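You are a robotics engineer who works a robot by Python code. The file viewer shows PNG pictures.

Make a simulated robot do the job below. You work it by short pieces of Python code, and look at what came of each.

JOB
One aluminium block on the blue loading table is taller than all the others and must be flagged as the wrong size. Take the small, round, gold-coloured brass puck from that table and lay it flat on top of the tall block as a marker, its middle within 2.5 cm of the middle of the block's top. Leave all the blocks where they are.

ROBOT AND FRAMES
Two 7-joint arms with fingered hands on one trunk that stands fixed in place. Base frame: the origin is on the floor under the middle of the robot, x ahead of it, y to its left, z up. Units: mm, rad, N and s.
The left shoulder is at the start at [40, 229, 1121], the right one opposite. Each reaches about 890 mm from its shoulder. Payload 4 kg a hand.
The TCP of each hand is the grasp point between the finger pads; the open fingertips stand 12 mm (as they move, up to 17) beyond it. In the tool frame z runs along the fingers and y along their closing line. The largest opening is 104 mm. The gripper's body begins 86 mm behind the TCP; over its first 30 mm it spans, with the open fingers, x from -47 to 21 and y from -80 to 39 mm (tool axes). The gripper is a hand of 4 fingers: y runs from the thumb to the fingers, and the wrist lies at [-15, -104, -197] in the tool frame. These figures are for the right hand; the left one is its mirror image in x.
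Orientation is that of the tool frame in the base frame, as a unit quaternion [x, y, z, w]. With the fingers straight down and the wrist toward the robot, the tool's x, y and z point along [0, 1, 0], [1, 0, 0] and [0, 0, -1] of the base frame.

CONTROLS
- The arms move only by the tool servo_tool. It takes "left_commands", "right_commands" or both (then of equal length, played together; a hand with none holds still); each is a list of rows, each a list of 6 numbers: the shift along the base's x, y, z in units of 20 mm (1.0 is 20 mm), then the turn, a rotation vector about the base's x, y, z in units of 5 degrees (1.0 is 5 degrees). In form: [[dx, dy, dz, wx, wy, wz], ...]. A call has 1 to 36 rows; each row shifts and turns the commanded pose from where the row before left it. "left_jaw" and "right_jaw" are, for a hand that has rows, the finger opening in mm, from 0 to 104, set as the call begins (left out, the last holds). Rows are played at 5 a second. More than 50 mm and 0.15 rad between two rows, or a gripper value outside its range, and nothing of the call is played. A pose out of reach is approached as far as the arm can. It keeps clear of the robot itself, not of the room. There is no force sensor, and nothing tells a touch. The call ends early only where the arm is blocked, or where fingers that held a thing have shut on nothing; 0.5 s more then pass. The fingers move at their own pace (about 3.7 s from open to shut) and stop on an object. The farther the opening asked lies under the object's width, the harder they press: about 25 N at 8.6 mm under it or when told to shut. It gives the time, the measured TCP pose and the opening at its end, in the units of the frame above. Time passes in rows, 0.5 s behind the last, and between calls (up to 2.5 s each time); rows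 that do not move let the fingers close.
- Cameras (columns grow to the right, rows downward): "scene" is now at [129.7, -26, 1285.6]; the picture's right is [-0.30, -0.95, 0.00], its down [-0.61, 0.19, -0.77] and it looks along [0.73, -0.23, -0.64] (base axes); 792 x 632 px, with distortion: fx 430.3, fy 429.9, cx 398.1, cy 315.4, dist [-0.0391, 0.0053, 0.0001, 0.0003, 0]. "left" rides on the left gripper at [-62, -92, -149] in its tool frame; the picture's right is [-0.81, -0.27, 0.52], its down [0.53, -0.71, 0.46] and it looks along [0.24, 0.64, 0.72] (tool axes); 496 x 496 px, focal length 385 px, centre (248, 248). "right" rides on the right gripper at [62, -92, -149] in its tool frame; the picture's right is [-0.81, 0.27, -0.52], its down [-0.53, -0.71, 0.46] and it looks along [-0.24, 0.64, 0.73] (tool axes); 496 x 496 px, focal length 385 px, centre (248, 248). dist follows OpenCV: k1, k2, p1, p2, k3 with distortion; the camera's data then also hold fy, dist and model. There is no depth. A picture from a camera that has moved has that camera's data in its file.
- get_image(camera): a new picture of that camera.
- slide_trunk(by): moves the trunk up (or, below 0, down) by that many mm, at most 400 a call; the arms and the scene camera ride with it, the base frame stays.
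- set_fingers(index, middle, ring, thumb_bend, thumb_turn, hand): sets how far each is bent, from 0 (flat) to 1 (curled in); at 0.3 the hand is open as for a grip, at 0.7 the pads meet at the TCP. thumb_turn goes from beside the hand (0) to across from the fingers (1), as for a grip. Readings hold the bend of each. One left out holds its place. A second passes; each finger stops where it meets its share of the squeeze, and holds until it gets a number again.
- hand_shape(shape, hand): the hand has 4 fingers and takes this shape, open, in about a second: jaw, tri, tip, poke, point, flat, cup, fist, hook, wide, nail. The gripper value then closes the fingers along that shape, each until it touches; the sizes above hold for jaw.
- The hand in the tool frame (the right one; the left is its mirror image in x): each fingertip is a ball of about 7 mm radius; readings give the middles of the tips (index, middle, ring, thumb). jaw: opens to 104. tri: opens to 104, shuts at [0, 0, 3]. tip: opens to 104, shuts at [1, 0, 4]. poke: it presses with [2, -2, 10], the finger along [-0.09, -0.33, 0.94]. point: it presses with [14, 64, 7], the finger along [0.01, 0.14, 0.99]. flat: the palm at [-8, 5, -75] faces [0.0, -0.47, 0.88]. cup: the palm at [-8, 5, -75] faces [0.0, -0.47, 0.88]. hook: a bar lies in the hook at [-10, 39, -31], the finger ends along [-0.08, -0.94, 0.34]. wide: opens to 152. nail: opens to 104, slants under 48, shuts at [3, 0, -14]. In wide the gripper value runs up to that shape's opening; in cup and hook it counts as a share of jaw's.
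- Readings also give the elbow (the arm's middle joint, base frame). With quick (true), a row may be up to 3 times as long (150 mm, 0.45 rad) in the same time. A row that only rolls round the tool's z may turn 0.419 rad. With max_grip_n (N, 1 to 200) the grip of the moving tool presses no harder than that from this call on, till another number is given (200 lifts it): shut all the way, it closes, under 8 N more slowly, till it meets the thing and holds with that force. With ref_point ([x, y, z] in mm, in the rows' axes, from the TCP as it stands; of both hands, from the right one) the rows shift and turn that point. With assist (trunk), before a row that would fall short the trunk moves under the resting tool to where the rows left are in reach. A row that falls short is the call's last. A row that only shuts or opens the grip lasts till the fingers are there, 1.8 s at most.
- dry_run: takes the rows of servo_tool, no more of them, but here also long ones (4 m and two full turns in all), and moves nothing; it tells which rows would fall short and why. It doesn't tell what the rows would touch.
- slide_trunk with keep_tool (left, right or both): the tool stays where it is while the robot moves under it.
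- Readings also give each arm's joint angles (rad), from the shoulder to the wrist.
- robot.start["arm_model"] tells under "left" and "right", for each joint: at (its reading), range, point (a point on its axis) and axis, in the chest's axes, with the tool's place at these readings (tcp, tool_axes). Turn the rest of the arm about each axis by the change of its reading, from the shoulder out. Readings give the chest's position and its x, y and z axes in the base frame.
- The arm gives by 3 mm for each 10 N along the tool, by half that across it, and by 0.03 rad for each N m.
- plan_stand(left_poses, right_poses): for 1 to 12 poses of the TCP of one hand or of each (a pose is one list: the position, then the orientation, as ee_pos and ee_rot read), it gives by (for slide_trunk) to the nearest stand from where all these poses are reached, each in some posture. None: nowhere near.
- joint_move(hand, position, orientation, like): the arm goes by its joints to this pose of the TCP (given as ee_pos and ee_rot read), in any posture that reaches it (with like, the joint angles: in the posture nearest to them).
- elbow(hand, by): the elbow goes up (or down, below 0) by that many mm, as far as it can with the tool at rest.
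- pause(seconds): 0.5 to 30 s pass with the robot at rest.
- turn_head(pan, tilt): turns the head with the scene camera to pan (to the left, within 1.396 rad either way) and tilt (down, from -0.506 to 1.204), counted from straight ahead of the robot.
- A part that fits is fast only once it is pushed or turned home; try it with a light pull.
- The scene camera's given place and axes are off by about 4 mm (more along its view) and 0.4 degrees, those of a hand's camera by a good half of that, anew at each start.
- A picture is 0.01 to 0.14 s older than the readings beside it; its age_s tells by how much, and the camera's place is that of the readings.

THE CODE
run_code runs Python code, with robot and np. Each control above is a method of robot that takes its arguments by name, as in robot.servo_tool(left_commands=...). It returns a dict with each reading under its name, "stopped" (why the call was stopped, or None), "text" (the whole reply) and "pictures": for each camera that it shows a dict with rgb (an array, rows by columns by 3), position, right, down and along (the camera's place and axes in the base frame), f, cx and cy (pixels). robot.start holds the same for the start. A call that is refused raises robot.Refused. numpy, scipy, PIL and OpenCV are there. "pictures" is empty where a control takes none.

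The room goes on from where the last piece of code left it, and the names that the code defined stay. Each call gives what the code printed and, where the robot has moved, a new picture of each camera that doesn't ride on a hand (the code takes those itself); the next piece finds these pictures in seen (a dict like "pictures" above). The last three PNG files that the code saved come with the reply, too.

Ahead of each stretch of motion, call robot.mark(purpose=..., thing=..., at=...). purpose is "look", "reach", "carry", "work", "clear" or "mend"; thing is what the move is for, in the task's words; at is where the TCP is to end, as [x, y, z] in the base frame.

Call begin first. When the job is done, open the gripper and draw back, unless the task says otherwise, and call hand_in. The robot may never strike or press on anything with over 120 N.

Request:
begin()

```text
The code runs in /workdir/runs/start0.
time: 0.0
left_ee_pos: [309.4, -54.5, 1179.6]
left_ee_rot: [0.707, 0.707, -0.001, 0.001]
left_grip_width: 103.5
left_shape: jaw
left_bend: [0.3, 0.3, 0.3, 0.3, 0.97]
left_fingertips: [[-5.8, 58.1, 2.9], [10.9, 59.4, 3.6], [27.6, 60.1, 0.5], [-0.6, -59.1, 1.9]]
left_joint angles: [2.351, 0.185, -1.321, 2.03, 1.801, -1.758, 1.881]
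left_elbow: [282.0, 263.4, 1368.9]
right_ee_pos: [355.2, -468.7, 1207.9]
right_ee_rot: [0.707, 0.707, -0.002, 0.002]
right_grip_width: 103.7
right_shape: jaw
right_bend: [0.3, 0.3, 0.3, 0.3, 0.97]
right_fingertips: [[6.4, 58.2, 3.5], [-10.1, 58.4, 4.1], [-27.7, 59.1, 0.3], [0.5, -59.2, 1.4]]
right_joint angles: [0.73, 1.756, 0.117, 1.92, 1.808, -1.682, 0.363]
right_elbow: [17.9, -568.8, 1189.3]
trunk travel left (down, up): [-327.0, 180.0]
chest position: [15.0, -1.2, 1120.6]
chest axes: [[0.9999, -0.0004, -0.0133], [0.0004, 1.0, 0.0], [0.0133, 0.0, 0.9999]]
head pan, tilt: [-0.304, 0.682]
at 0 s; pictures: scene
```

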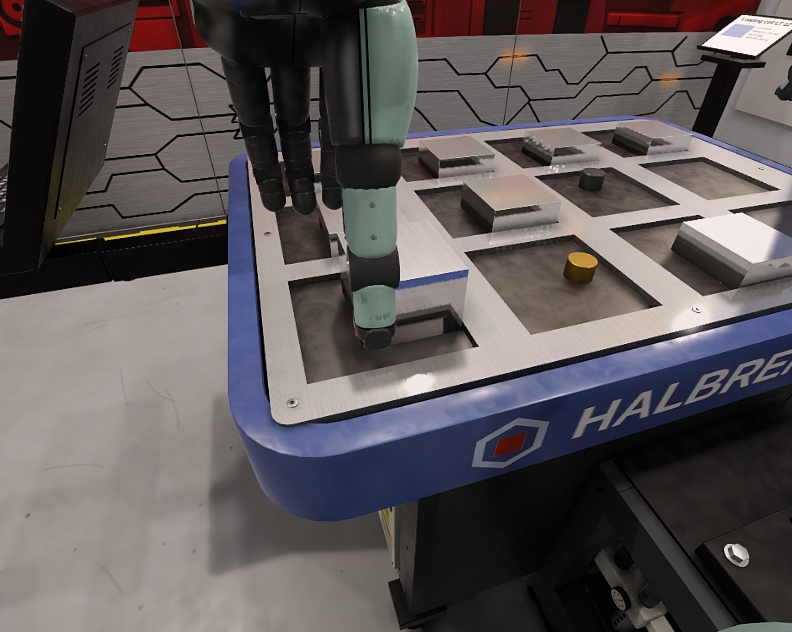

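```python
from PIL import Image
import json
def save(p,name,scale=1,crop=None):
    im=Image.fromarray(np.asarray(p['rgb']).astype(np.uint8))
    if crop: im=im.crop(crop)
    if scale!=1: im=im.resize((int(im.width*scale),int(im.height*scale)),Image.LANCZOS)
    im.save(name)
print(robot.start.keys())
P={}
for c in ['scene','left','right']:
    r=robot.get_image(camera=c)
    p=r['pictures'][c]; P[c]=p
    print(c,{k:v for k,v in p.items() if k!='rgb'})
save(P['scene'],'s0.png',2.5,(230,90,792,440))
save(P['left'],'l0.png',2)
save(P['right'],'r0.png',2)
print(robot.start['arm_model'])
```

```text
dict_keys(['stopped', 'text', 'time', 'left_ee_pos', 'left_ee_rot', 'left_grip_width', 'left_shape', 'left_bend', 'left_fingertips', 'left_joint angles', 'left_elbow', 'right_ee_pos', 'right_ee_rot', 'right_grip_width', 'right_shape', 'right_bend', 'right_fingertips', 'right_joint angles', 'right_elbow', 'trunk travel left (down, up)', 'chest position', 'chest axes', 'head pan, tilt', 'pictures', 'arm_model'])
scene {'position': array([ 129.7,  -26. , 1285.6]), 'right': array([-0.3001, -0.9539,  0.0039]), 'down': array([-0.6121,  0.1894, -0.7678]), 'along': array([ 0.7316, -0.2328, -0.6407]), 'f': 430.3, 'cx': 398.1, 'cy': 315.4, 'fy': 429.9, 'dist': array([-0.0391,  0.0053,  0.0001,  0.0003,  0.    ]), 'model': 'radial', 'age_s': 0.029}
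left {'position': array([ 217.2, -115. , 1327.8]), 'right': array([-0.2744, -0.8105, -0.5175]), 'down': array([-0.7134,  0.5325, -0.4557]), 'along': array([ 0.6449,  0.2441, -0.7242]), 'f': 385.0, 'cx': 248.0, 'cy': 248.0, 'age_s': 0.043}
right {'position': array([ 262.5, -406.3, 1357.9]), 'right': array([ 0.2762, -0.8084,  0.5197]), 'down': array([-0.7125, -0.5352, -0.4538]), 'along': array([ 0.645 , -0.2449, -0.7238]), 'f': 385.0, 'cx': 248.0, 'cy': 248.0, 'age_s': 0.028}
{'left': {'at': [2.35096, 0.18553, -1.32209, 2.02947, 1.80118, -1.75824, 1.88164], 'range': [[-1.15192, 2.96706], [-0.40143, 2.56563], [-2.56563, 2.56563], [0.03491, 2.51327], [-2.86234, 2.86234], [-2.00713, 2.00713], [-3.00197, 3.00197]], 'point': [[25.1, 158.0, 0.7], [25.1, 228.9, 0.7], [96.4, 248.0, 73.1], [261.1, 263.6, 251.2], [243.9, 161.3, 270.2], [168.8, -39.5, 261.4], [203.1, -39.4, 218.4]], 'axis': [[0.0, -1.0, 0.0], [-0.7128, 0.0, 0.7014], [-0.6893, -0.1846, -0.7005], [0.7227, -0.242, -0.6474], [0.3501, 0.9358, 0.041], [-0.7452, 0.3047, -0.5931], [-0.6228, -0.0004, 0.7824]], 'slides': [False, False, False, False, False, False, False], 'tcp': [278.5, -54.4, 67.0], 'tool_axes': [[-0.0012, 1.0, -0.0004], [0.9996, 0.0012, 0.0266], [0.0266, -0.0004, -0.9996]]}, 'right': {'at': [0.73025, 1.75493, 0.11624, 1.92004, 1.80799, -1.68302, 0.36355], 'range': [[-1.15192, 2.96706], [-0.40143, 2.56563], [-2.56563, 2.56563], [0.03491, 2.51327], [-2.86234, 2.86234], [-2.00713, 2.00713], [-3.00197, 3.00197]], 'point': [[25.1, -157.9, 0.7], [25.1, -228.9, 0.7], [12.3, -330.5, 14.7], [2.3, -566.9, 70.2], [71.9, -558.8, 149.0], [212.8, -482.3, 291.5], [247.0, -482.4, 248.5]], 'axis': [[0.0, -1.0, 0.0], [-0.7361, 0.0, -0.6769], [-0.124, -0.9831, 0.1349], [-0.7463, 0.1819, 0.6402], [0.6569, 0.3564, 0.6644], [0.2797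, -0.9335, 0.2243], [0.6222, -0.0017, -0.7828]], 'slides': [False, False, False, False, False, False, False], 'tcp': [322.3, -467.8, 97.0], 'tool_axes': [[-0.0014, 1.0, -0.0033], [0.9997, 0.0015, 0.0258], [0.0258, -0.0033, -0.9997]]}}
at 0 s; pictures: s0.png, l0.png, r0.png
```

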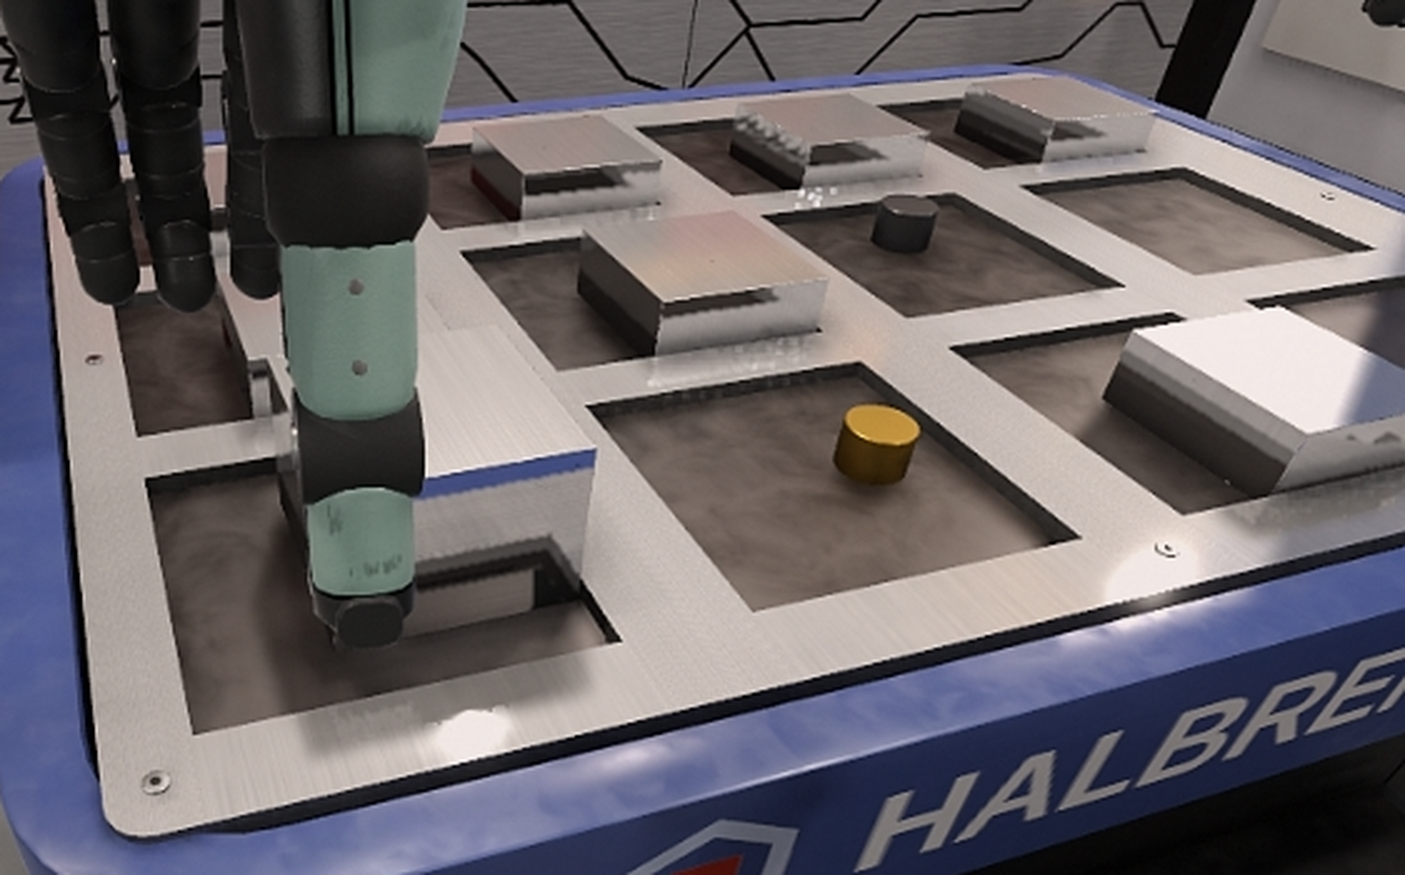

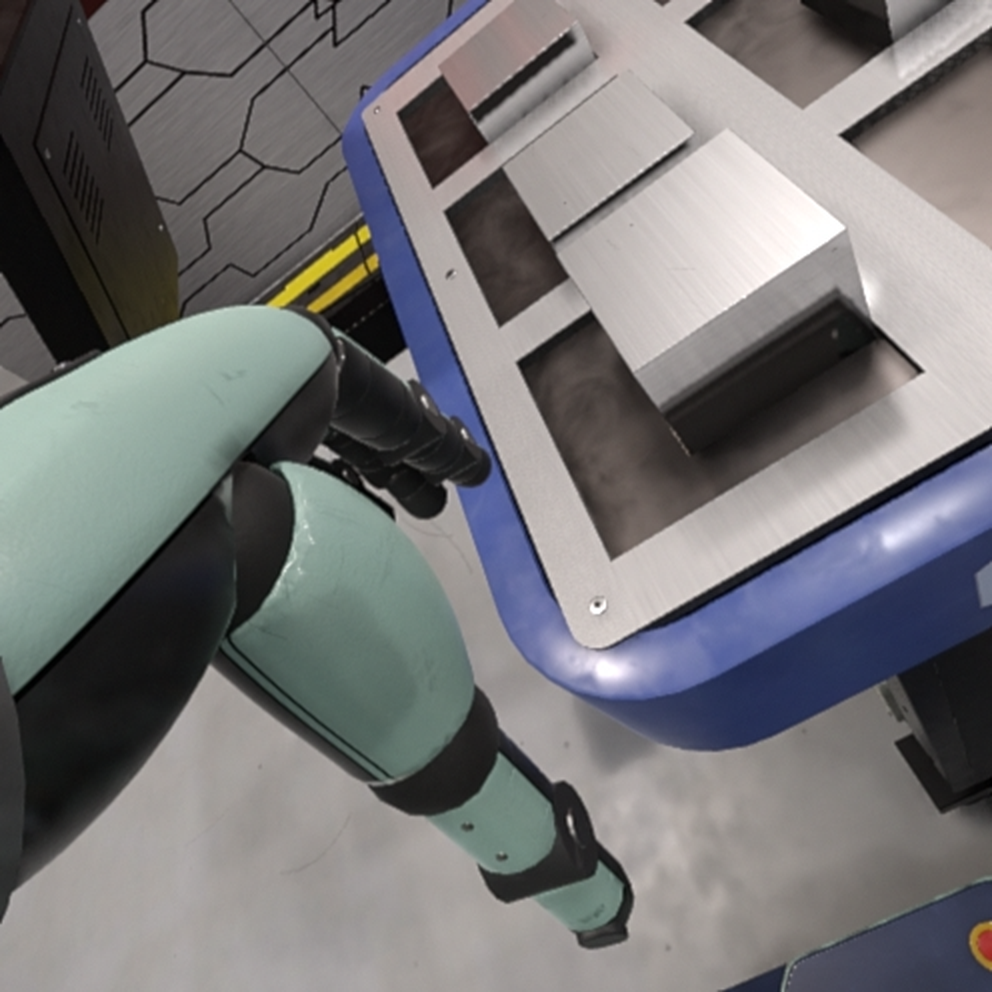

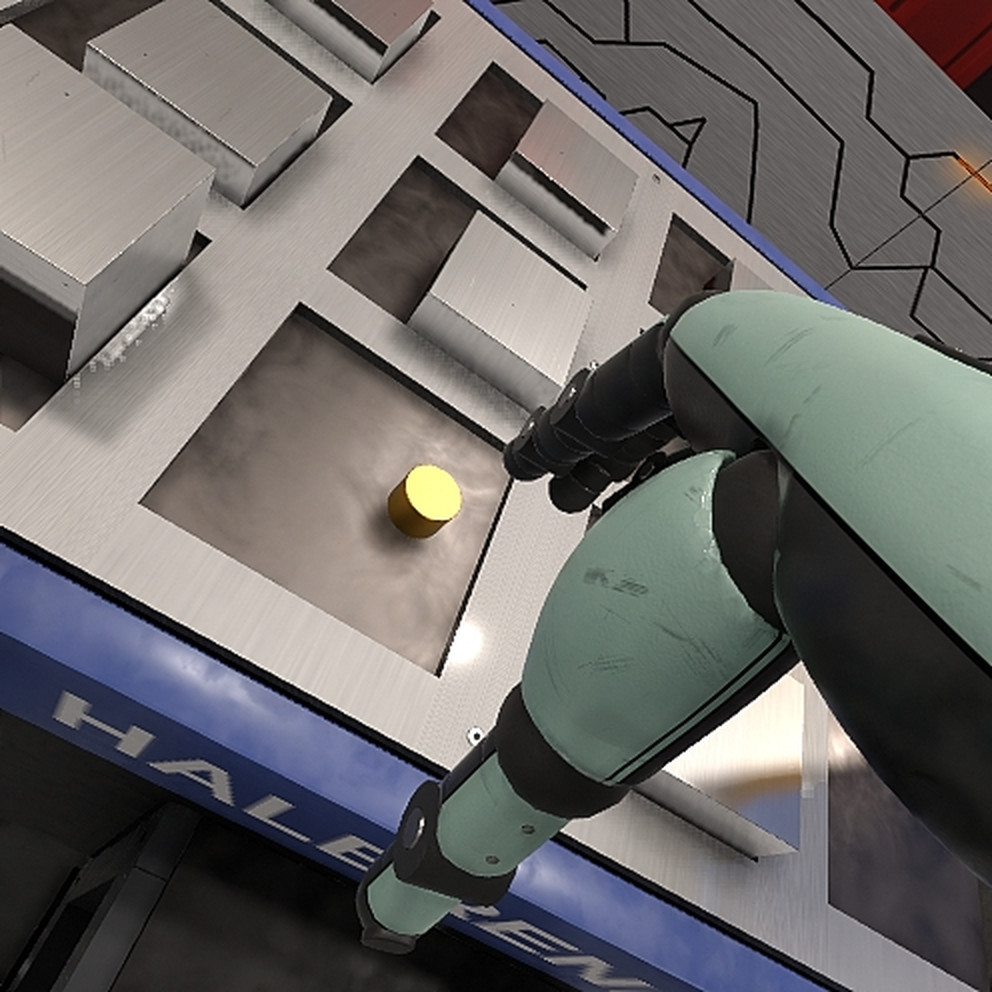

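```python
import cv2
from PIL import ImageDraw
def zoom(p,name,crop,scale,step=10):
    im=Image.fromarray(np.asarray(p['rgb']).astype(np.uint8)).crop(crop)
    im=im.resize((int(im.width*scale),int(im.height*scale)),Image.BICUBIC)
    d=ImageDraw.Draw(im)
    for x in range((crop[0]//step+1)*step,crop[2],step):
        X=(x+0.5-crop[0])*scale; d.line([(X,0),(X,8)],fill=(0,255,0)); d.text((X-8,10),str(x),fill=(0,255,0))
    for y in range((crop[1]//step+1)*step,crop[3],step):
        Y=(y+0.5-crop[1])*scale; d.line([(0,Y),(8,Y)],fill=(0,255,0)); d.text((10,Y-5),str(y),fill=(0,255,0))
    im.save(name)
def ray(p,u,v):
    if 'dist' in p:
        K=np.array([[p['f'],0,p['cx']],[0,p.get('fy',p['f']),p['cy']],[0,0,1]])
        x,y=cv2.undistortPoints(np.array([[[u,v]]],float),K,np.array(p['dist']))[0,0]
    else:
        x,y=(u-p['cx'])/p['f'],(v-p['cy'])/p['f']
    d=np.array(p['along'])+x*np.array(p['right'])+y*np.array(p['down'])
    return np.array(p['position'],float),d/np.linalg.norm(d)
def tri(obs):
    A=np.zeros((3,3));b=np.zeros(3);R=[ray(*o) for o in obs]
    for o,d in R:
        M=np.eye(3)-np.outer(d,d);A+=M;b+=M@o
    X=np.linalg.solve(A,b)
    return X,[round(float(np.linalg.norm(np.cross(X-o,d))),1) for o,d in R]
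def onz(p,u,v,z):
    o,d=ray(p,u,v);return o+d*(z-o[2])/d[2]
def proj(p,X):
    v=np.array(X,float)-p['position'];z=v@p['along'];x=v@p['right']/z;y=v@p['down']/z
    if 'dist' in p:
        k1,k2,p1,p2,k3=p['dist'];r2=x*x+y*y;s=1+k1*r2+k2*r2*r2+k3*r2**3
        x,y=x*s+2*p1*x*y+p2*(r2+2*x*x),y*s+p1*(r2+2*y*y)+2*p2*x*y
    return np.array([p['cx']+p['f']*x,p['cy']+p.get('fy',p['f'])*y])
S,L,R=P['scene'],P['left'],P['right']
def s(x,y): return (S,230+x/2.5-.5,90+y/2.5-.5)
def l(x,y): return (L,x/2-.5,y/2-.5)
def r_(x,y): return (R,x/2-.5,y/2-.5)
np.set_printoptions(precision=1,suppress=True)
print('puck top',tri([s(881,424),r_(433,492)]))
print('tall FR top',tri([s(595,448),r_(82,286),l(846,229)]))
print('tall BR top',tri([s(497,324),r_(214,168),l(727,128)]))
print('pocket BL',tri([s(586,406),r_(300,302),l(840,135)]))
print('pocket FL',tri([s(753,612),r_(140,503)]))
print('pocket FR',tri([s(1081,538),r_(440,678)]))
print('screw',tri([s(1167,548),r_(476,736)]))
print('screw corner',tri([s(156,781),l(598,604)]))
print('p0 FL',tri([s(192,735),l(613,560)]))
print('p0 FR',tri([s(622,641),l(923,373),r_(14,431)]))
print('p0 BL',tri([s(146,480),l(517,361)]))
print('block mid FL top',tri([s(663,303),r_(432,291)]))
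print('block mid BL top',tri([s(583,231),r_(478,210)]))
print('block mid BR top',tri([s(733,210),r_(594,297)]))
print('block back FL top',tri([s(524,173),r_(516,151)]))
print('block back FR top',tri([s(661,162),r_(616,232)]))
print('block left mid FR top',tri([l(692,133),r_(254,167)]))
print('block left mid BR top',tri([l(629,70),r_(331,98)]))
print('block left mid FL top',tri([l(552,240),r_(87,43)]))
print('block left back FR top',tri([l(577,22),r_(388,46)]))
zoom(S,'a.png',(550,235,615,300),14,5)
zoom(R,'b.png',(180,220,245,285),14,5)
```

```text
puck top (array([ 634.5, -513.1,  895.4]), [6.1, 6.1])
tall FR top (array([ 565.5, -257.7,  966.1]), [5.0, 4.0, 3.0])
tall BR top (array([ 713.3, -256.7,  967.6]), [5.4, 5.4, 3.4])
pocket BL (array([ 748. , -344.4,  871.8]), [6.1, 6.5, 2.9])
pocket FL (array([ 513.1, -345.5,  871.6]), [5.8, 5.8])
pocket FR (array([ 511.4, -581.4,  872.3]), [6.2, 6.2])
screw (array([ 483.7, -620.8,  876.3]), [6.7, 6.7])
screw corner (array([490.3,  -2.5, 866.7]), [2.0, 2.0])
p0 FL (array([518.5, -24.3, 862.1]), [1.4, 1.4])
p0 FR (array([ 513.3, -259.8,  871.2]), [6.7, 3.4, 5.1])
p0 BL (array([749.4, -26.5, 867.6]), [2.3, 2.3])
block mid FL top (array([ 804.4, -431. ,  918.3]), [7.0, 7.0])
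block mid BL top (array([ 946.8, -427.8,  920.1]), [7.2, 7.2])
block mid BR top (array([ 945.3, -573.4,  923.2]), [7.1, 7.1])
block back FL top (array([1085.4, -428.7,  922. ]), [6.2, 6.2])
block back FR top (array([1081.4, -572.3,  921.6]), [7.9, 7.9])
block left mid FR top (array([ 813.4, -253.4,  912.6]), [2.3, 2.3])
block left mid BR top (array([ 958.2, -255.8,  915. ]), [4.4, 4.4])
block left mid FL top (array([ 806.5, -108.6,  917.7]), [4.6, 4.6])
block left back FR top (array([1105.2, -255.8,  915.1]), [4.5, 4.5])
at 0 s; pictures: a.png, b.png
```

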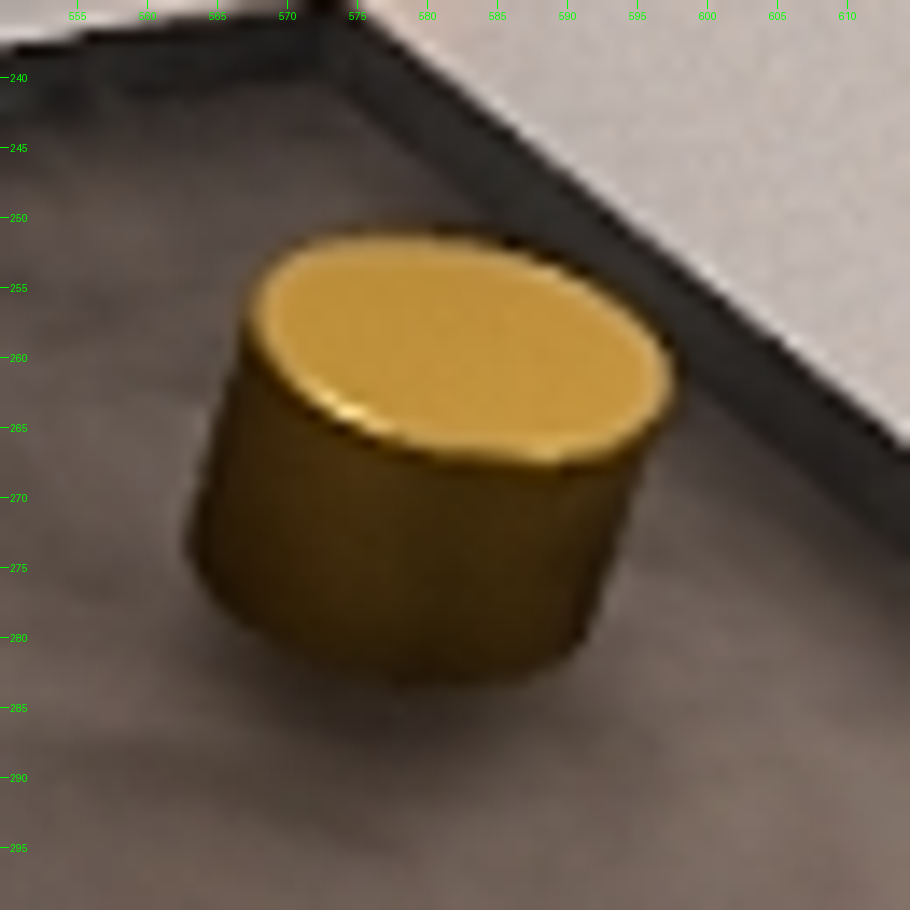

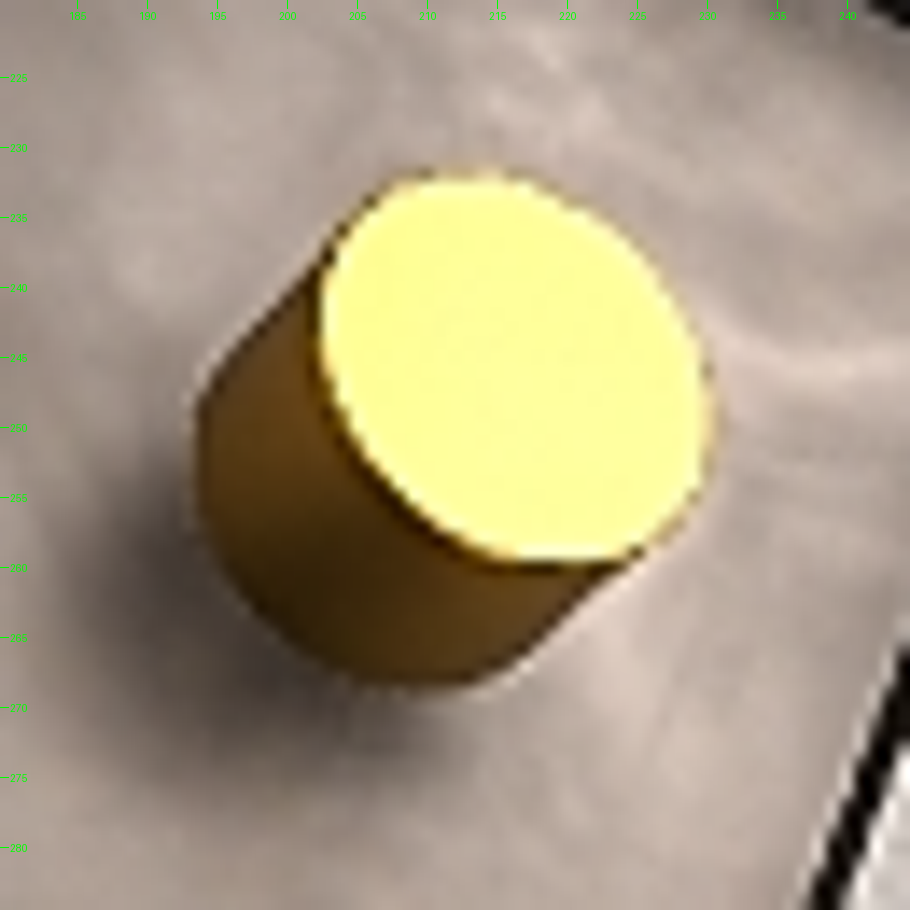

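```python
robot.mark(purpose="look",thing="aluminium blocks on the blue loading table",at=list(robot.start['right_ee_pos']))
r=robot.turn_head(pan=-0.68,tilt=0.55)
print(r['text'])
P1={}
for c in ['scene','left','right']:
    P1[c]=robot.get_image(camera=c)['pictures'][c]
np.set_printoptions(precision=4,suppress=True)
print({k:v for k,v in P1['scene'].items() if k!='rgb'})
save(P1['scene'],'s1.png',3,(300,150,792,450))
save(P1['scene'],'s1b.png',3,(0,200,450,560))
```

```text
time: 1.2
left_ee_pos: [311.0, -53.9, 1179.1]
left_ee_rot: [0.707, 0.708, -0.001, 0.001]
left_grip_width: 103.5
left_shape: jaw
left_bend: [0.3, 0.3, 0.3, 0.3, 0.97]
left_fingertips: [[-5.8, 58.1, 2.9], [10.9, 59.4, 3.6], [27.6, 60.1, 0.5], [-0.6, -59.1, 1.9]]
left_joint angles: [2.349, 0.187, -1.323, 2.032, 1.801, -1.758, 1.881]
left_elbow: [281.9, 266.0, 1367.8]
right_ee_pos: [355.4, -468.9, 1208.0]
right_ee_rot: [0.707, 0.707, -0.002, 0.001]
right_grip_width: 103.7
right_shape: jaw
right_bend: [0.3, 0.3, 0.3, 0.3, 0.97]
right_fingertips: [[6.4, 58.2, 3.5], [-10.1, 58.4, 4.1], [-27.7, 59.1, 0.3], [0.5, -59.2, 1.4]]
right_joint angles: [0.724, 1.758, 0.12, 1.918, 1.808, -1.681, 0.361]
right_elbow: [17.4, -568.5, 1194.3]
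trunk travel left (down, up): [-327.0, 180.0]
chest position: [14.9, -1.2, 1120.6]
chest axes: [[0.9999, -0.0004, -0.0132], [0.0004, 1.0, 0.0001], [0.0132, -0.0001, 0.9999]]
head pan, tilt: [-0.679, 0.55]
{'position': array([ 117.9,  -57.2, 1297.6]), 'right': array([-0.6283, -0.7779,  0.0083]), 'down': array([-0.4176,  0.3282, -0.8473]), 'along': array([ 0.6564, -0.5358, -0.5311]), 'f': 430.3, 'cx': 398.1, 'cy': 315.4, 'fy': 429.9, 'dist': array([-0.0391,  0.0053,  0.0001,  0.0003,  0.    ]), 'model': 'radial', 'age_s': 0.04}
at 1 s; pictures: scene, s1.png, s1b.png
```

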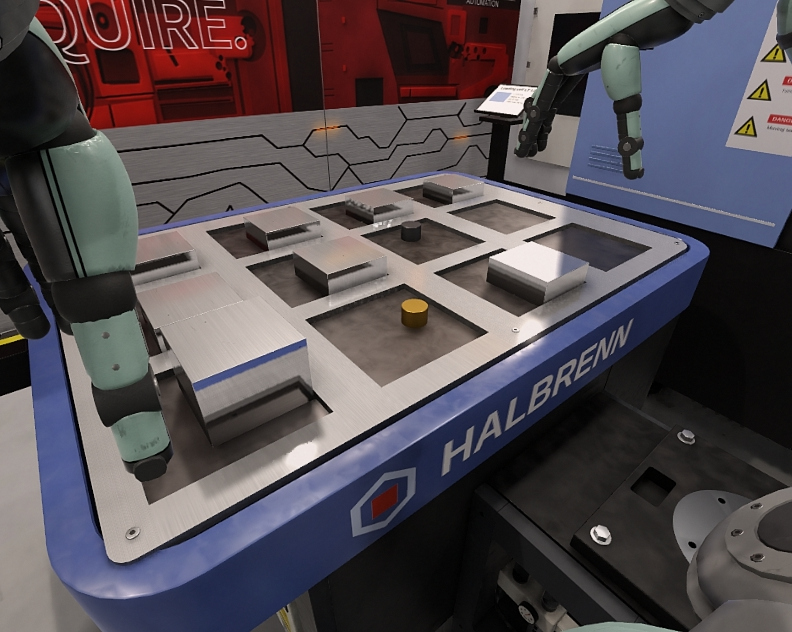

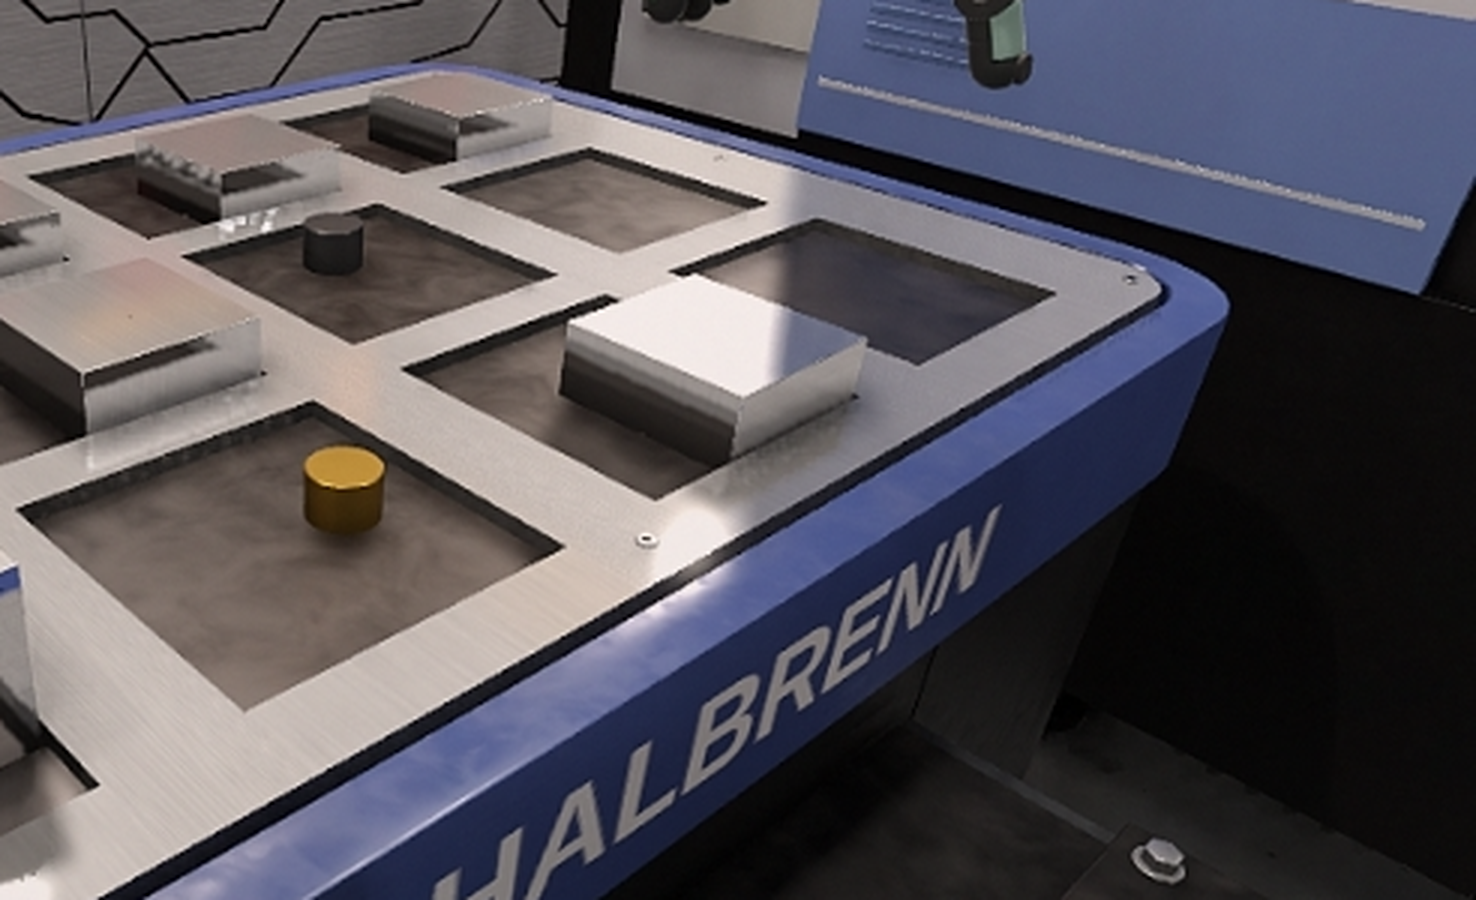

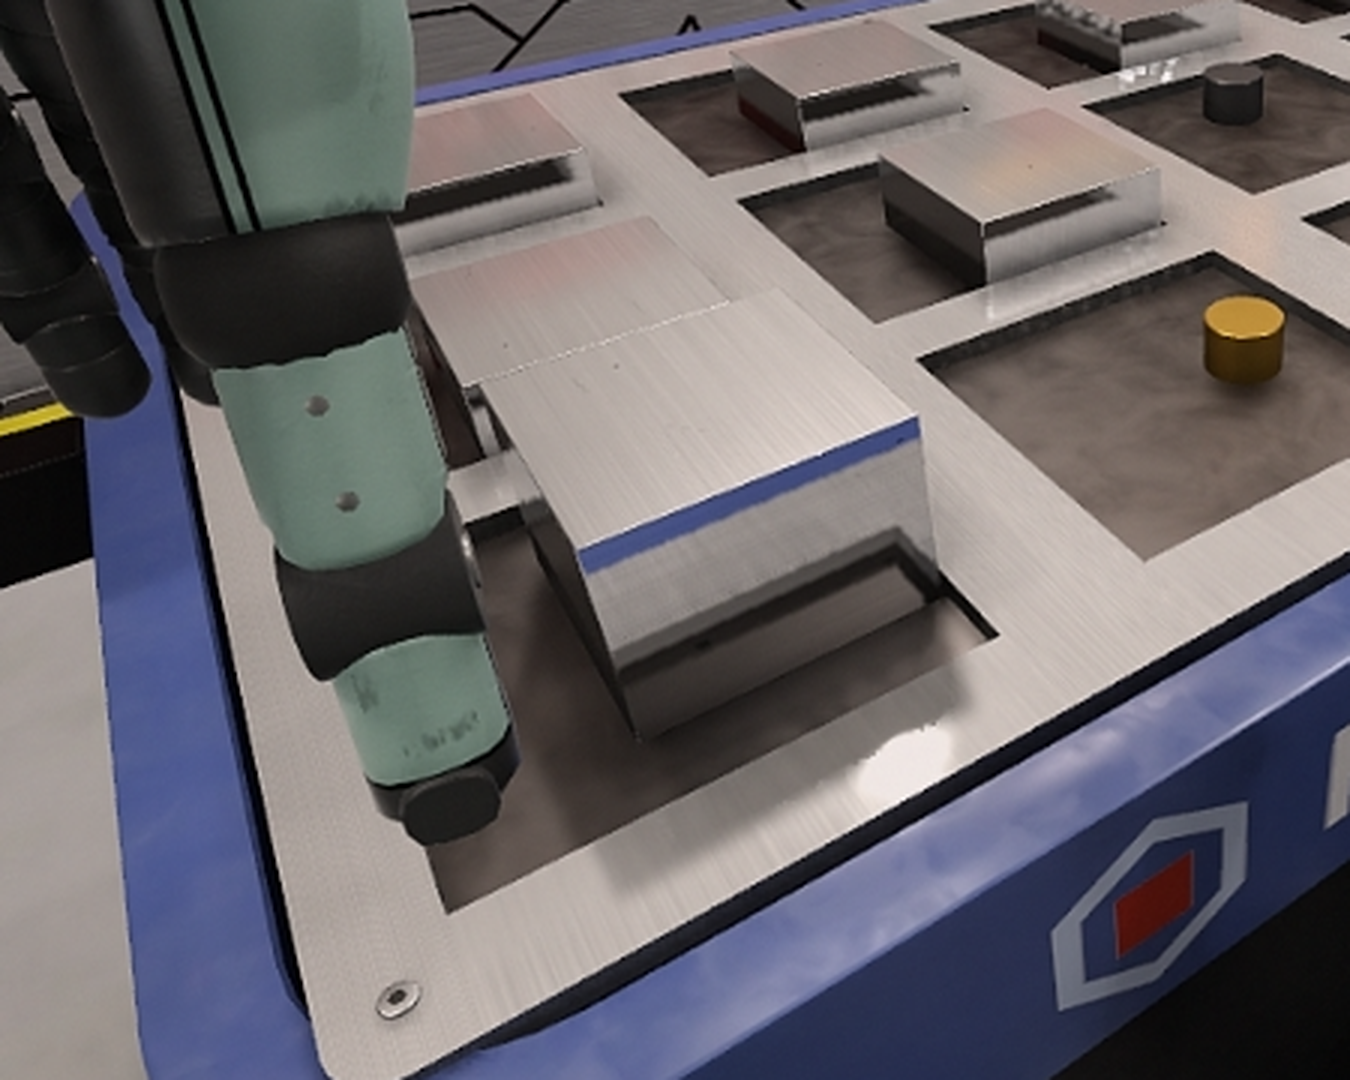

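```python
from scipy.optimize import least_squares
from scipy.spatial.transform import Rotation as Ro
np.set_printoptions(precision=2,suppress=True)
S1=P1['scene']
for p,n in [(S,'scene'),(S1,'scene'),(L,'left'),(R,'right')]: p['cam']=n
def sa(x,y): return (S1,300+x/3-.5,150+y/3-.5)
def sb(x,y): return (S1,x/3-.5,200+y/3-.5)
pts={
'puck':('puck',[(S,582.5,259.3),(R,216.4,245.6),sa(344,467.5)]),
'tFR':('tall',[s(595,448),r_(82,286),l(846,229),sb(918,415)]),
'tBR':('tall',[s(497,324),r_(214,168),l(727,128),sb(775,287)]),
'tFL':('tall',[l(635,374),sb(579,549)]),
'tBL':('tall',[l(553,244),sb(479,383)]),
'pBL':('plate',[s(586,406),r_(300,302),l(840,135),sb(917,359)]),
'pFL':('plate',[s(753,612),r_(140,503),sb(1144,561)]),
'pFR':('plate',[s(1081,538),r_(440,678),sa(566,546)]),
'pBR':('plate',[s(862,362),sa(314,401)]),
'screw':('plate',[s(1167,548),r_(476,736),sa(646,540)]),
'screwc':('plate',[s(156,781),l(598,604),sb(398,999)]),
'screwl':('plate',[s(94,359),l(451,273)]),
'p0FL':('plate',[s(192,735),l(613,560),sb(447,915)]),
'p0FR':('plate',[s(622,641),l(923,373),r_(14,431),sb(1000,635)]),
'p0BL':('plate',[s(146,480),l(517,361)]),
'p11BL':('plate',[s(460,252),r_(419,155),l(686,22),sb(737,200)]),
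'p11FL':('plate',[s(556,372),r_(327,269),l(804,108),sb(876,324)]),
'p21FL':('plate',[s(443,231),r_(435,134),sb(709,177)]),
'p21BL':('plate',[r_(493,61),sb(618,94)]),
'mFL':('low',[s(663,303),r_(432,291),sb(982,223)]),
'mBL':('low',[s(583,231),r_(478,210),sb(880,154)]),
'bFL':('low',[s(524,173),r_(516,151),sb(800,97)]),
'bFR':('low',[s(661,162),r_(616,232),sb(959,63)]),
'lmBR':('low',[l(629,70),r_(331,98),sb(648,215)]),
'lmFR':('low',[l(692,133),r_(254,167),sb(732,301)]),
'lmFL':('low',[l(552,240),r_(87,43),sb(464,386)]),
'lbFR':('low',[l(577,22),r_(388,46),sb(585,148)]),
}
def corr(p,c):
    q=dict(p);M=np.array([p['right'],p['down'],p['along']]).T
    q['position']=p['position']+M@c[:3]
    M2=M@Ro.from_rotvec(np.radians(c[3:6])).as_matrix()
    q['right'],q['down'],q['along']=M2.T
    return q
def BA(pts,verbose=True):
    names=list(pts);cams=['scene','left','right'];planes=sorted({v[0] for v in pts.values()})
    X0=np.array([tri(pts[n][1])[0] if n!='pBR' else onz(*pts[n][1][0],870) for n in names])
    z0=[np.mean([X0[i,2] for i,n in enumerate(names) if pts[n][0]==pl]) for pl in planes]
    sig={'scene':[3,3,5,.35,.35,.35],'left':[2,2,3,.25,.25,.25],'right':[2,2,3,.25,.25,.25]}
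    def un(x): return dict(zip(cams,x[:18].reshape(3,6))),dict(zip(planes,x[18:18+len(planes)])),dict(zip(names,x[18+len(planes):].reshape(-1,3)))
    def f(x):
        C,Z,X=un(x);res=[]
        for c in cams: res+=list(C[c]/sig[c])
        for n in names:
            res.append((X[n][2]-Z[pts[n][0]])/0.7)
            for p,u,v in pts[n][1]: res+=list((proj(corr(p,C[p['cam']]),X[n])-[u,v])/0.6)
        return np.array(res)
    o=least_squares(f,np.r_[np.zeros(18),z0,X0.ravel()],loss='soft_l1')
    C,Z,X=un(o.x)
    if verbose:
        print(C,Z)
        for n in names: print(n,X[n],[round(float(np.linalg.norm(proj(corr(p,C[p['cam']]),X[n])-[u,v])),1) for p,u,v in pts[n][1]])
    return C,Z,X
C,Z,X=BA(pts)
ctr=np.mean([X[k] for k in ['tFR','tBR','tFL','tBL']],0);print('centre',ctr)
Sc,S1c,Rc,Lc=corr(S,C['scene']),corr(S1,C['scene']),corr(R,C['right']),corr(L,C['left'])
# heights of right-hand blocks
def height(p,top,bot,zb):
    B=onz(p,*bot[1:],zb);o,d=ray(p,*top[1:]);t=((B-o)[:2]@d[:2])/(d[:2]@d[:2]);return B,(o+t*d)
print(height(S1c,sa(741,398),sa(733,458),Z['plate']))
print(height(S1c,sa(458,119),sa(457,160),Z['plate']))
print(height(S1c,sa(221,173),sa(222,219),Z['plate']))
# floor from tall block's bottom corner
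for p,(u,v) in [(S1c,sb(640,741)[1:]),(Lc,l(692,455)[1:])]:
    o,d=ray(p,u,v);B=X['tFL'];t=((B-o)[:2]@d[:2])/(d[:2]@d[:2]);print('floor',o+t*d)
def drawcyl(p,c,rad,h,name,scale=12,half=32):
    u,v=proj(p,c-[0,0,h/2]);crop=(int(u-half),int(v-half),int(u+half),int(v+half))
    im=Image.fromarray(np.asarray(p['rgb']).astype(np.uint8)).crop(crop);im=im.resize((im.width*scale,im.height*scale),Image.BICUBIC);d=ImageDraw.Draw(im)
    for dz in [0,-h]:
        q=[tuple((proj(p,c+[rad*np.cos(a),rad*np.sin(a),dz])+.5-crop[:2])*scale) for a in np.linspace(0,2*np.pi,60)]
        d.line(q,fill=(0,255,0))
    im.save(name)
drawcyl(S1c,X['puck'],25,35,'a.png');drawcyl(Rc,X['puck'],25,35,'b.png')
```

```text
{'scene': array([-1.05,  1.4 ,  3.15,  0.41, -0.27, -0.18]), 'left': array([ 0.05, -0.29, -6.75,  0.01, -0.04, -0.06]), 'right': array([ 0.2 ,  0.91, -1.42, -0.39, -0.03, -0.15])} {'low': np.float64(915.5521608376475), 'plate': np.float64(869.9402170134748), 'puck': np.float64(890.6997690740184), 'tall': np.float64(965.8722313151102)}
puck [ 639.79 -515.64  890.7 ] [0.3, 0.2, 0.3]
tFR [ 566.12 -258.25  965.78] [0.3, 0.4, 0.2, 0.2]
tBR [ 716.68 -256.91  965.94] [0.4, 0.1, 0.2, 1.0]
tFL [ 564.06 -110.05  966.02] [0.5, 0.6]
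tBL [ 726.5  -110.89  965.75] [1.0, 3.8]
pBL [ 751.04 -345.6   870.03] [0.3, 0.3, 0.5, 0.1]
pFL [ 514.92 -345.11  869.68] [0.4, 0.3, 0.3]
pFR [ 514.53 -582.8   869.87] [0.2, 0.3, 0.2]
pBR [ 750.95 -583.16  869.95] [0.2, 0.3]
screw [ 488.76 -625.11  870.36] [1.0, 0.5, 0.2]
screwc [489.21  -2.05 869.97] [0.4, 0.1, 0.2]
screwl [931.    -2.42 869.93] [0.1, 0.0]
p0FL [514.25 -23.77 869.82] [0.5, 1.0, 0.2]
p0FR [ 514.01 -260.65  870.13] [0.7, 0.7, 0.3, 0.5]
p0BL [750.81 -24.98 869.86] [0.5, 0.4]
p11BL [1042.25 -346.34  869.87] [0.3, 0.2, 0.3, 0.0]
p11FL [ 805.74 -345.61  869.85] [0.8, 0.1, 0.6, 0.1]
p21FL [1096.96 -345.83  869.89] [0.4, 0.1, 0.4]
p21BL [1331.39 -346.38  870.01] [0.2, 0.2]
mFL [ 809.93 -431.09  915.27] [0.7, 0.5, 0.3]
mBL [ 955.68 -428.86  915.49] [0.4, 0.3, 0.4]
bFL [1099.82 -430.39  915.64] [0.6, 0.6, 0.4]
bFR [1096.26 -576.06  915.49] [0.2, 0.2, 0.2]
lmBR [ 954.98 -258.17  915.56] [0.2, 0.1, 0.5]
lmFR [ 806.16 -256.99  915.68] [1.7, 0.5, 1.0]
lmFL [ 807.15 -109.49  915.67] [0.8, 0.3, 0.3]
lbFR [1100.61 -258.71  915.59] [0.6, 0.2, 0.5]
centre [ 643.34 -184.02  965.87]
(array([ 516.7 , -751.72,  869.94]), array([ 519.21, -750.27,  914.29]))
(array([ 1100.31, -1071.43,   869.94]), array([ 1101.84, -1069.95,   914.98]))
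(array([1100.95, -754.01,  869.94]), array([1100.97, -754.  ,  915.39]))
floor [ 564.07 -109.94  858.99]
floor [ 564.07 -110.95  859.04]
at 1 s; pictures: a.png, b.png
```

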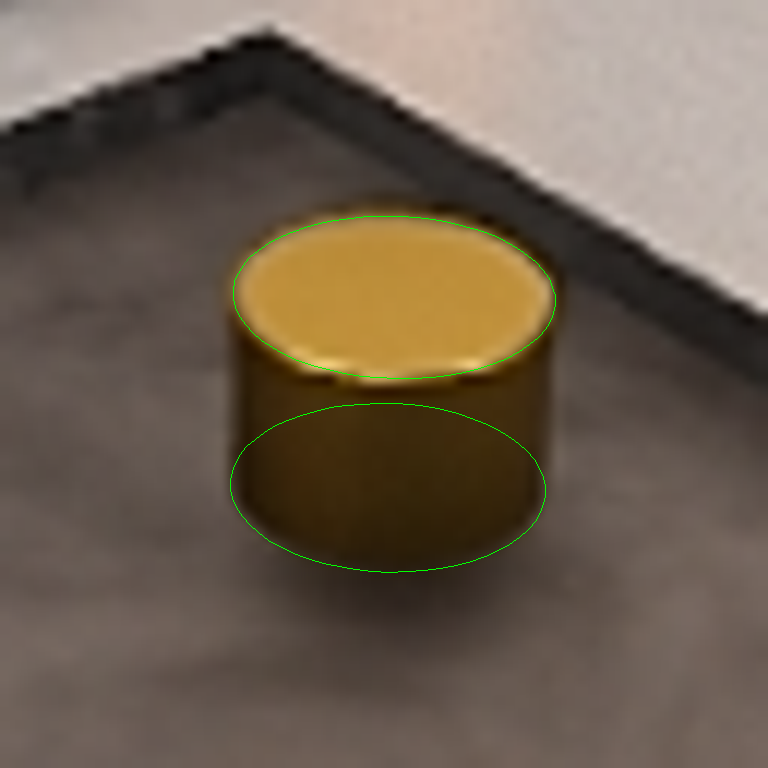

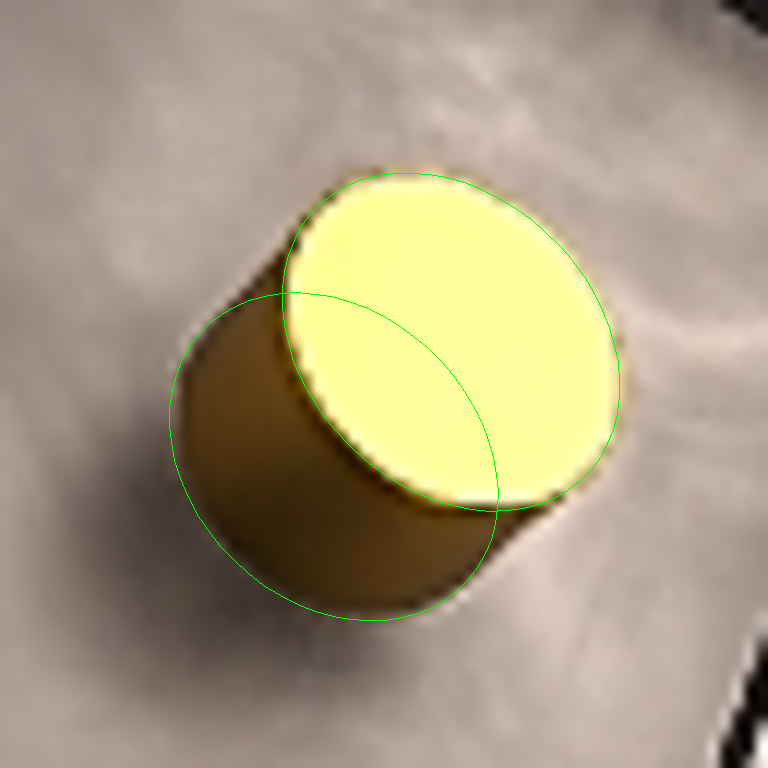

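```python
puck=X['puck'].copy()
blk=(X['tBR']+X['tFL'])/2;print(blk)
cur=np.array(r['right_ee_pos'])
W=[cur,[640,-514,975],[640,-514,884],[640,-514,960],[640,-400,1030],[640,-183,1030],[640,-183,992],[620,-200,1120]]
rows=[list((np.array(b)-np.array(a))/20)+[0,0,0] for a,b in zip(W[:-1],W[1:])]
d=robot.dry_run(right_commands=rows);print(d['text'])
```

```text
[ 640.37 -183.48  965.98]
every row is in reach
right fingertips at the last pose, as now bent (base frame): [[676.0, -193.0, 1118.0], [677.0, -210.0, 1117.0], [677.0, -227.0, 1121.0], [559.0, -199.0, 1119.0]]
at 1 s; pictures: scene
```

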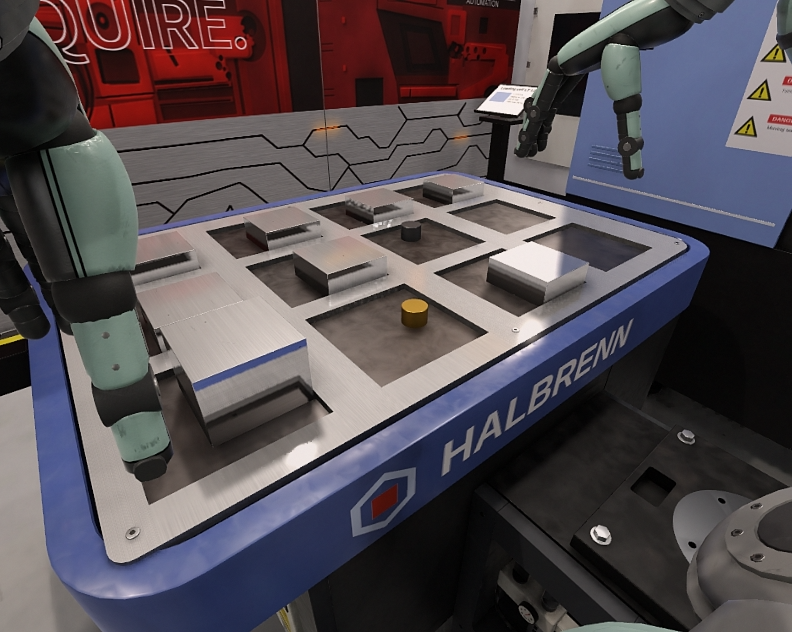

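```python
def bez(ctrl,n):
    ctrl=np.array(ctrl,float);t=np.linspace(0,1,400)[:,None];Pp=[np.tile(c,(400,1)) for c in ctrl]
    while len(Pp)>1: Pp=[(1-t)*a+t*b for a,b in zip(Pp[:-1],Pp[1:])]
    c=Pp[0];sl=np.r_[0,np.cumsum(np.linalg.norm(np.diff(c,axis=0),axis=1))]
    u=np.linspace(0,1,n+1);e=(0.85*(1-np.cos(np.pi*u))/2+0.15*u)*sl[-1]
    return np.array([np.interp(e,sl,c[:,k]) for k in range(3)]).T
def torows(path):
    d=np.diff(path,axis=0);assert np.linalg.norm(d,axis=1).max()<49
    return [[float(x) for x in v/20]+[0,0,0] for v in d]
pre=[640,-514,945]
robot.mark(purpose="reach",thing="brass puck",at=[640,-514,884])
r=robot.hand_shape(shape='tri',hand='right')
print(r['right_fingertips'],r['right_ee_pos'])
cur=np.array(r['right_ee_pos'])
r=robot.servo_tool(right_commands=torows(bez([cur,[520,-495,1130],[640,-514,1040],pre],15)),right_jaw=84)
print(r['text'])
R2=robot.get_image(camera='right')['pictures']['right'];R2['cam']='right'
S2=robot.get_image(camera='scene')['pictures']['scene'];S2['cam']='scene'
save(R2,'r2.png',2)
drawcyl(corr(R2,C['right']),puck,25,33,'b.png',8,60)
save(S2,'s2.png',4,(320,180,540,380))
```

```text
[[7.7, 58.2, 3.3], [-9.0, 58.9, 4.4], [-24.9, -7.1, -52.3], [0.1, -59.8, 1.9]] [355.4, -468.9, 1208.0]
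time: 6.3
left_ee_pos: [310.9, -53.8, 1179.2]
left_ee_rot: [0.707, 0.708, -0.001, 0.001]
left_grip_width: 103.5
left_shape: jaw
left_bend: [0.3, 0.3, 0.3, 0.3, 0.97]
left_fingertips: [[-5.8, 58.1, 2.9], [10.9, 59.4, 3.6], [27.6, 60.1, 0.5], [-0.6, -59.1, 1.9]]
left_joint angles: [2.349, 0.187, -1.321, 2.032, 1.801, -1.759, 1.881]
left_elbow: [281.9, 266.0, 1367.8]
right_ee_pos: [637.1, -513.5, 946.9]
right_ee_rot: [0.707, 0.707, -0.002, 0.0]
right_grip_width: 83.2
right_shape: tri
right_bend: [0.38, 0.38, 0.95, 0.39, 0.98]
right_fingertips: [[7.6, 48.8, 4.6], [-8.7, 48.6, 3.5], [-25.2, -6.9, -55.6], [0.2, -50.2, 3.0]]
right_joint angles: [-0.878, 2.149, 0.518, 1.288, 2.03, -0.62, 0.044]
right_elbow: [210.0, -508.8, 1226.0]
right joints allow a turn about the tool's z of: [1.571, -0.524]
trunk travel left (down, up): [-327.0, 180.0]
chest position: [15.1, -1.1, 1120.6]
chest axes: [[0.9999, 0.0, -0.0134], [0.0, 1.0, 0.0], [0.0134, 0.0, 0.9999]]
head pan, tilt: [-0.679, 0.55]
at 6 s; pictures: scene, r2.png, b.png, s2.png
```

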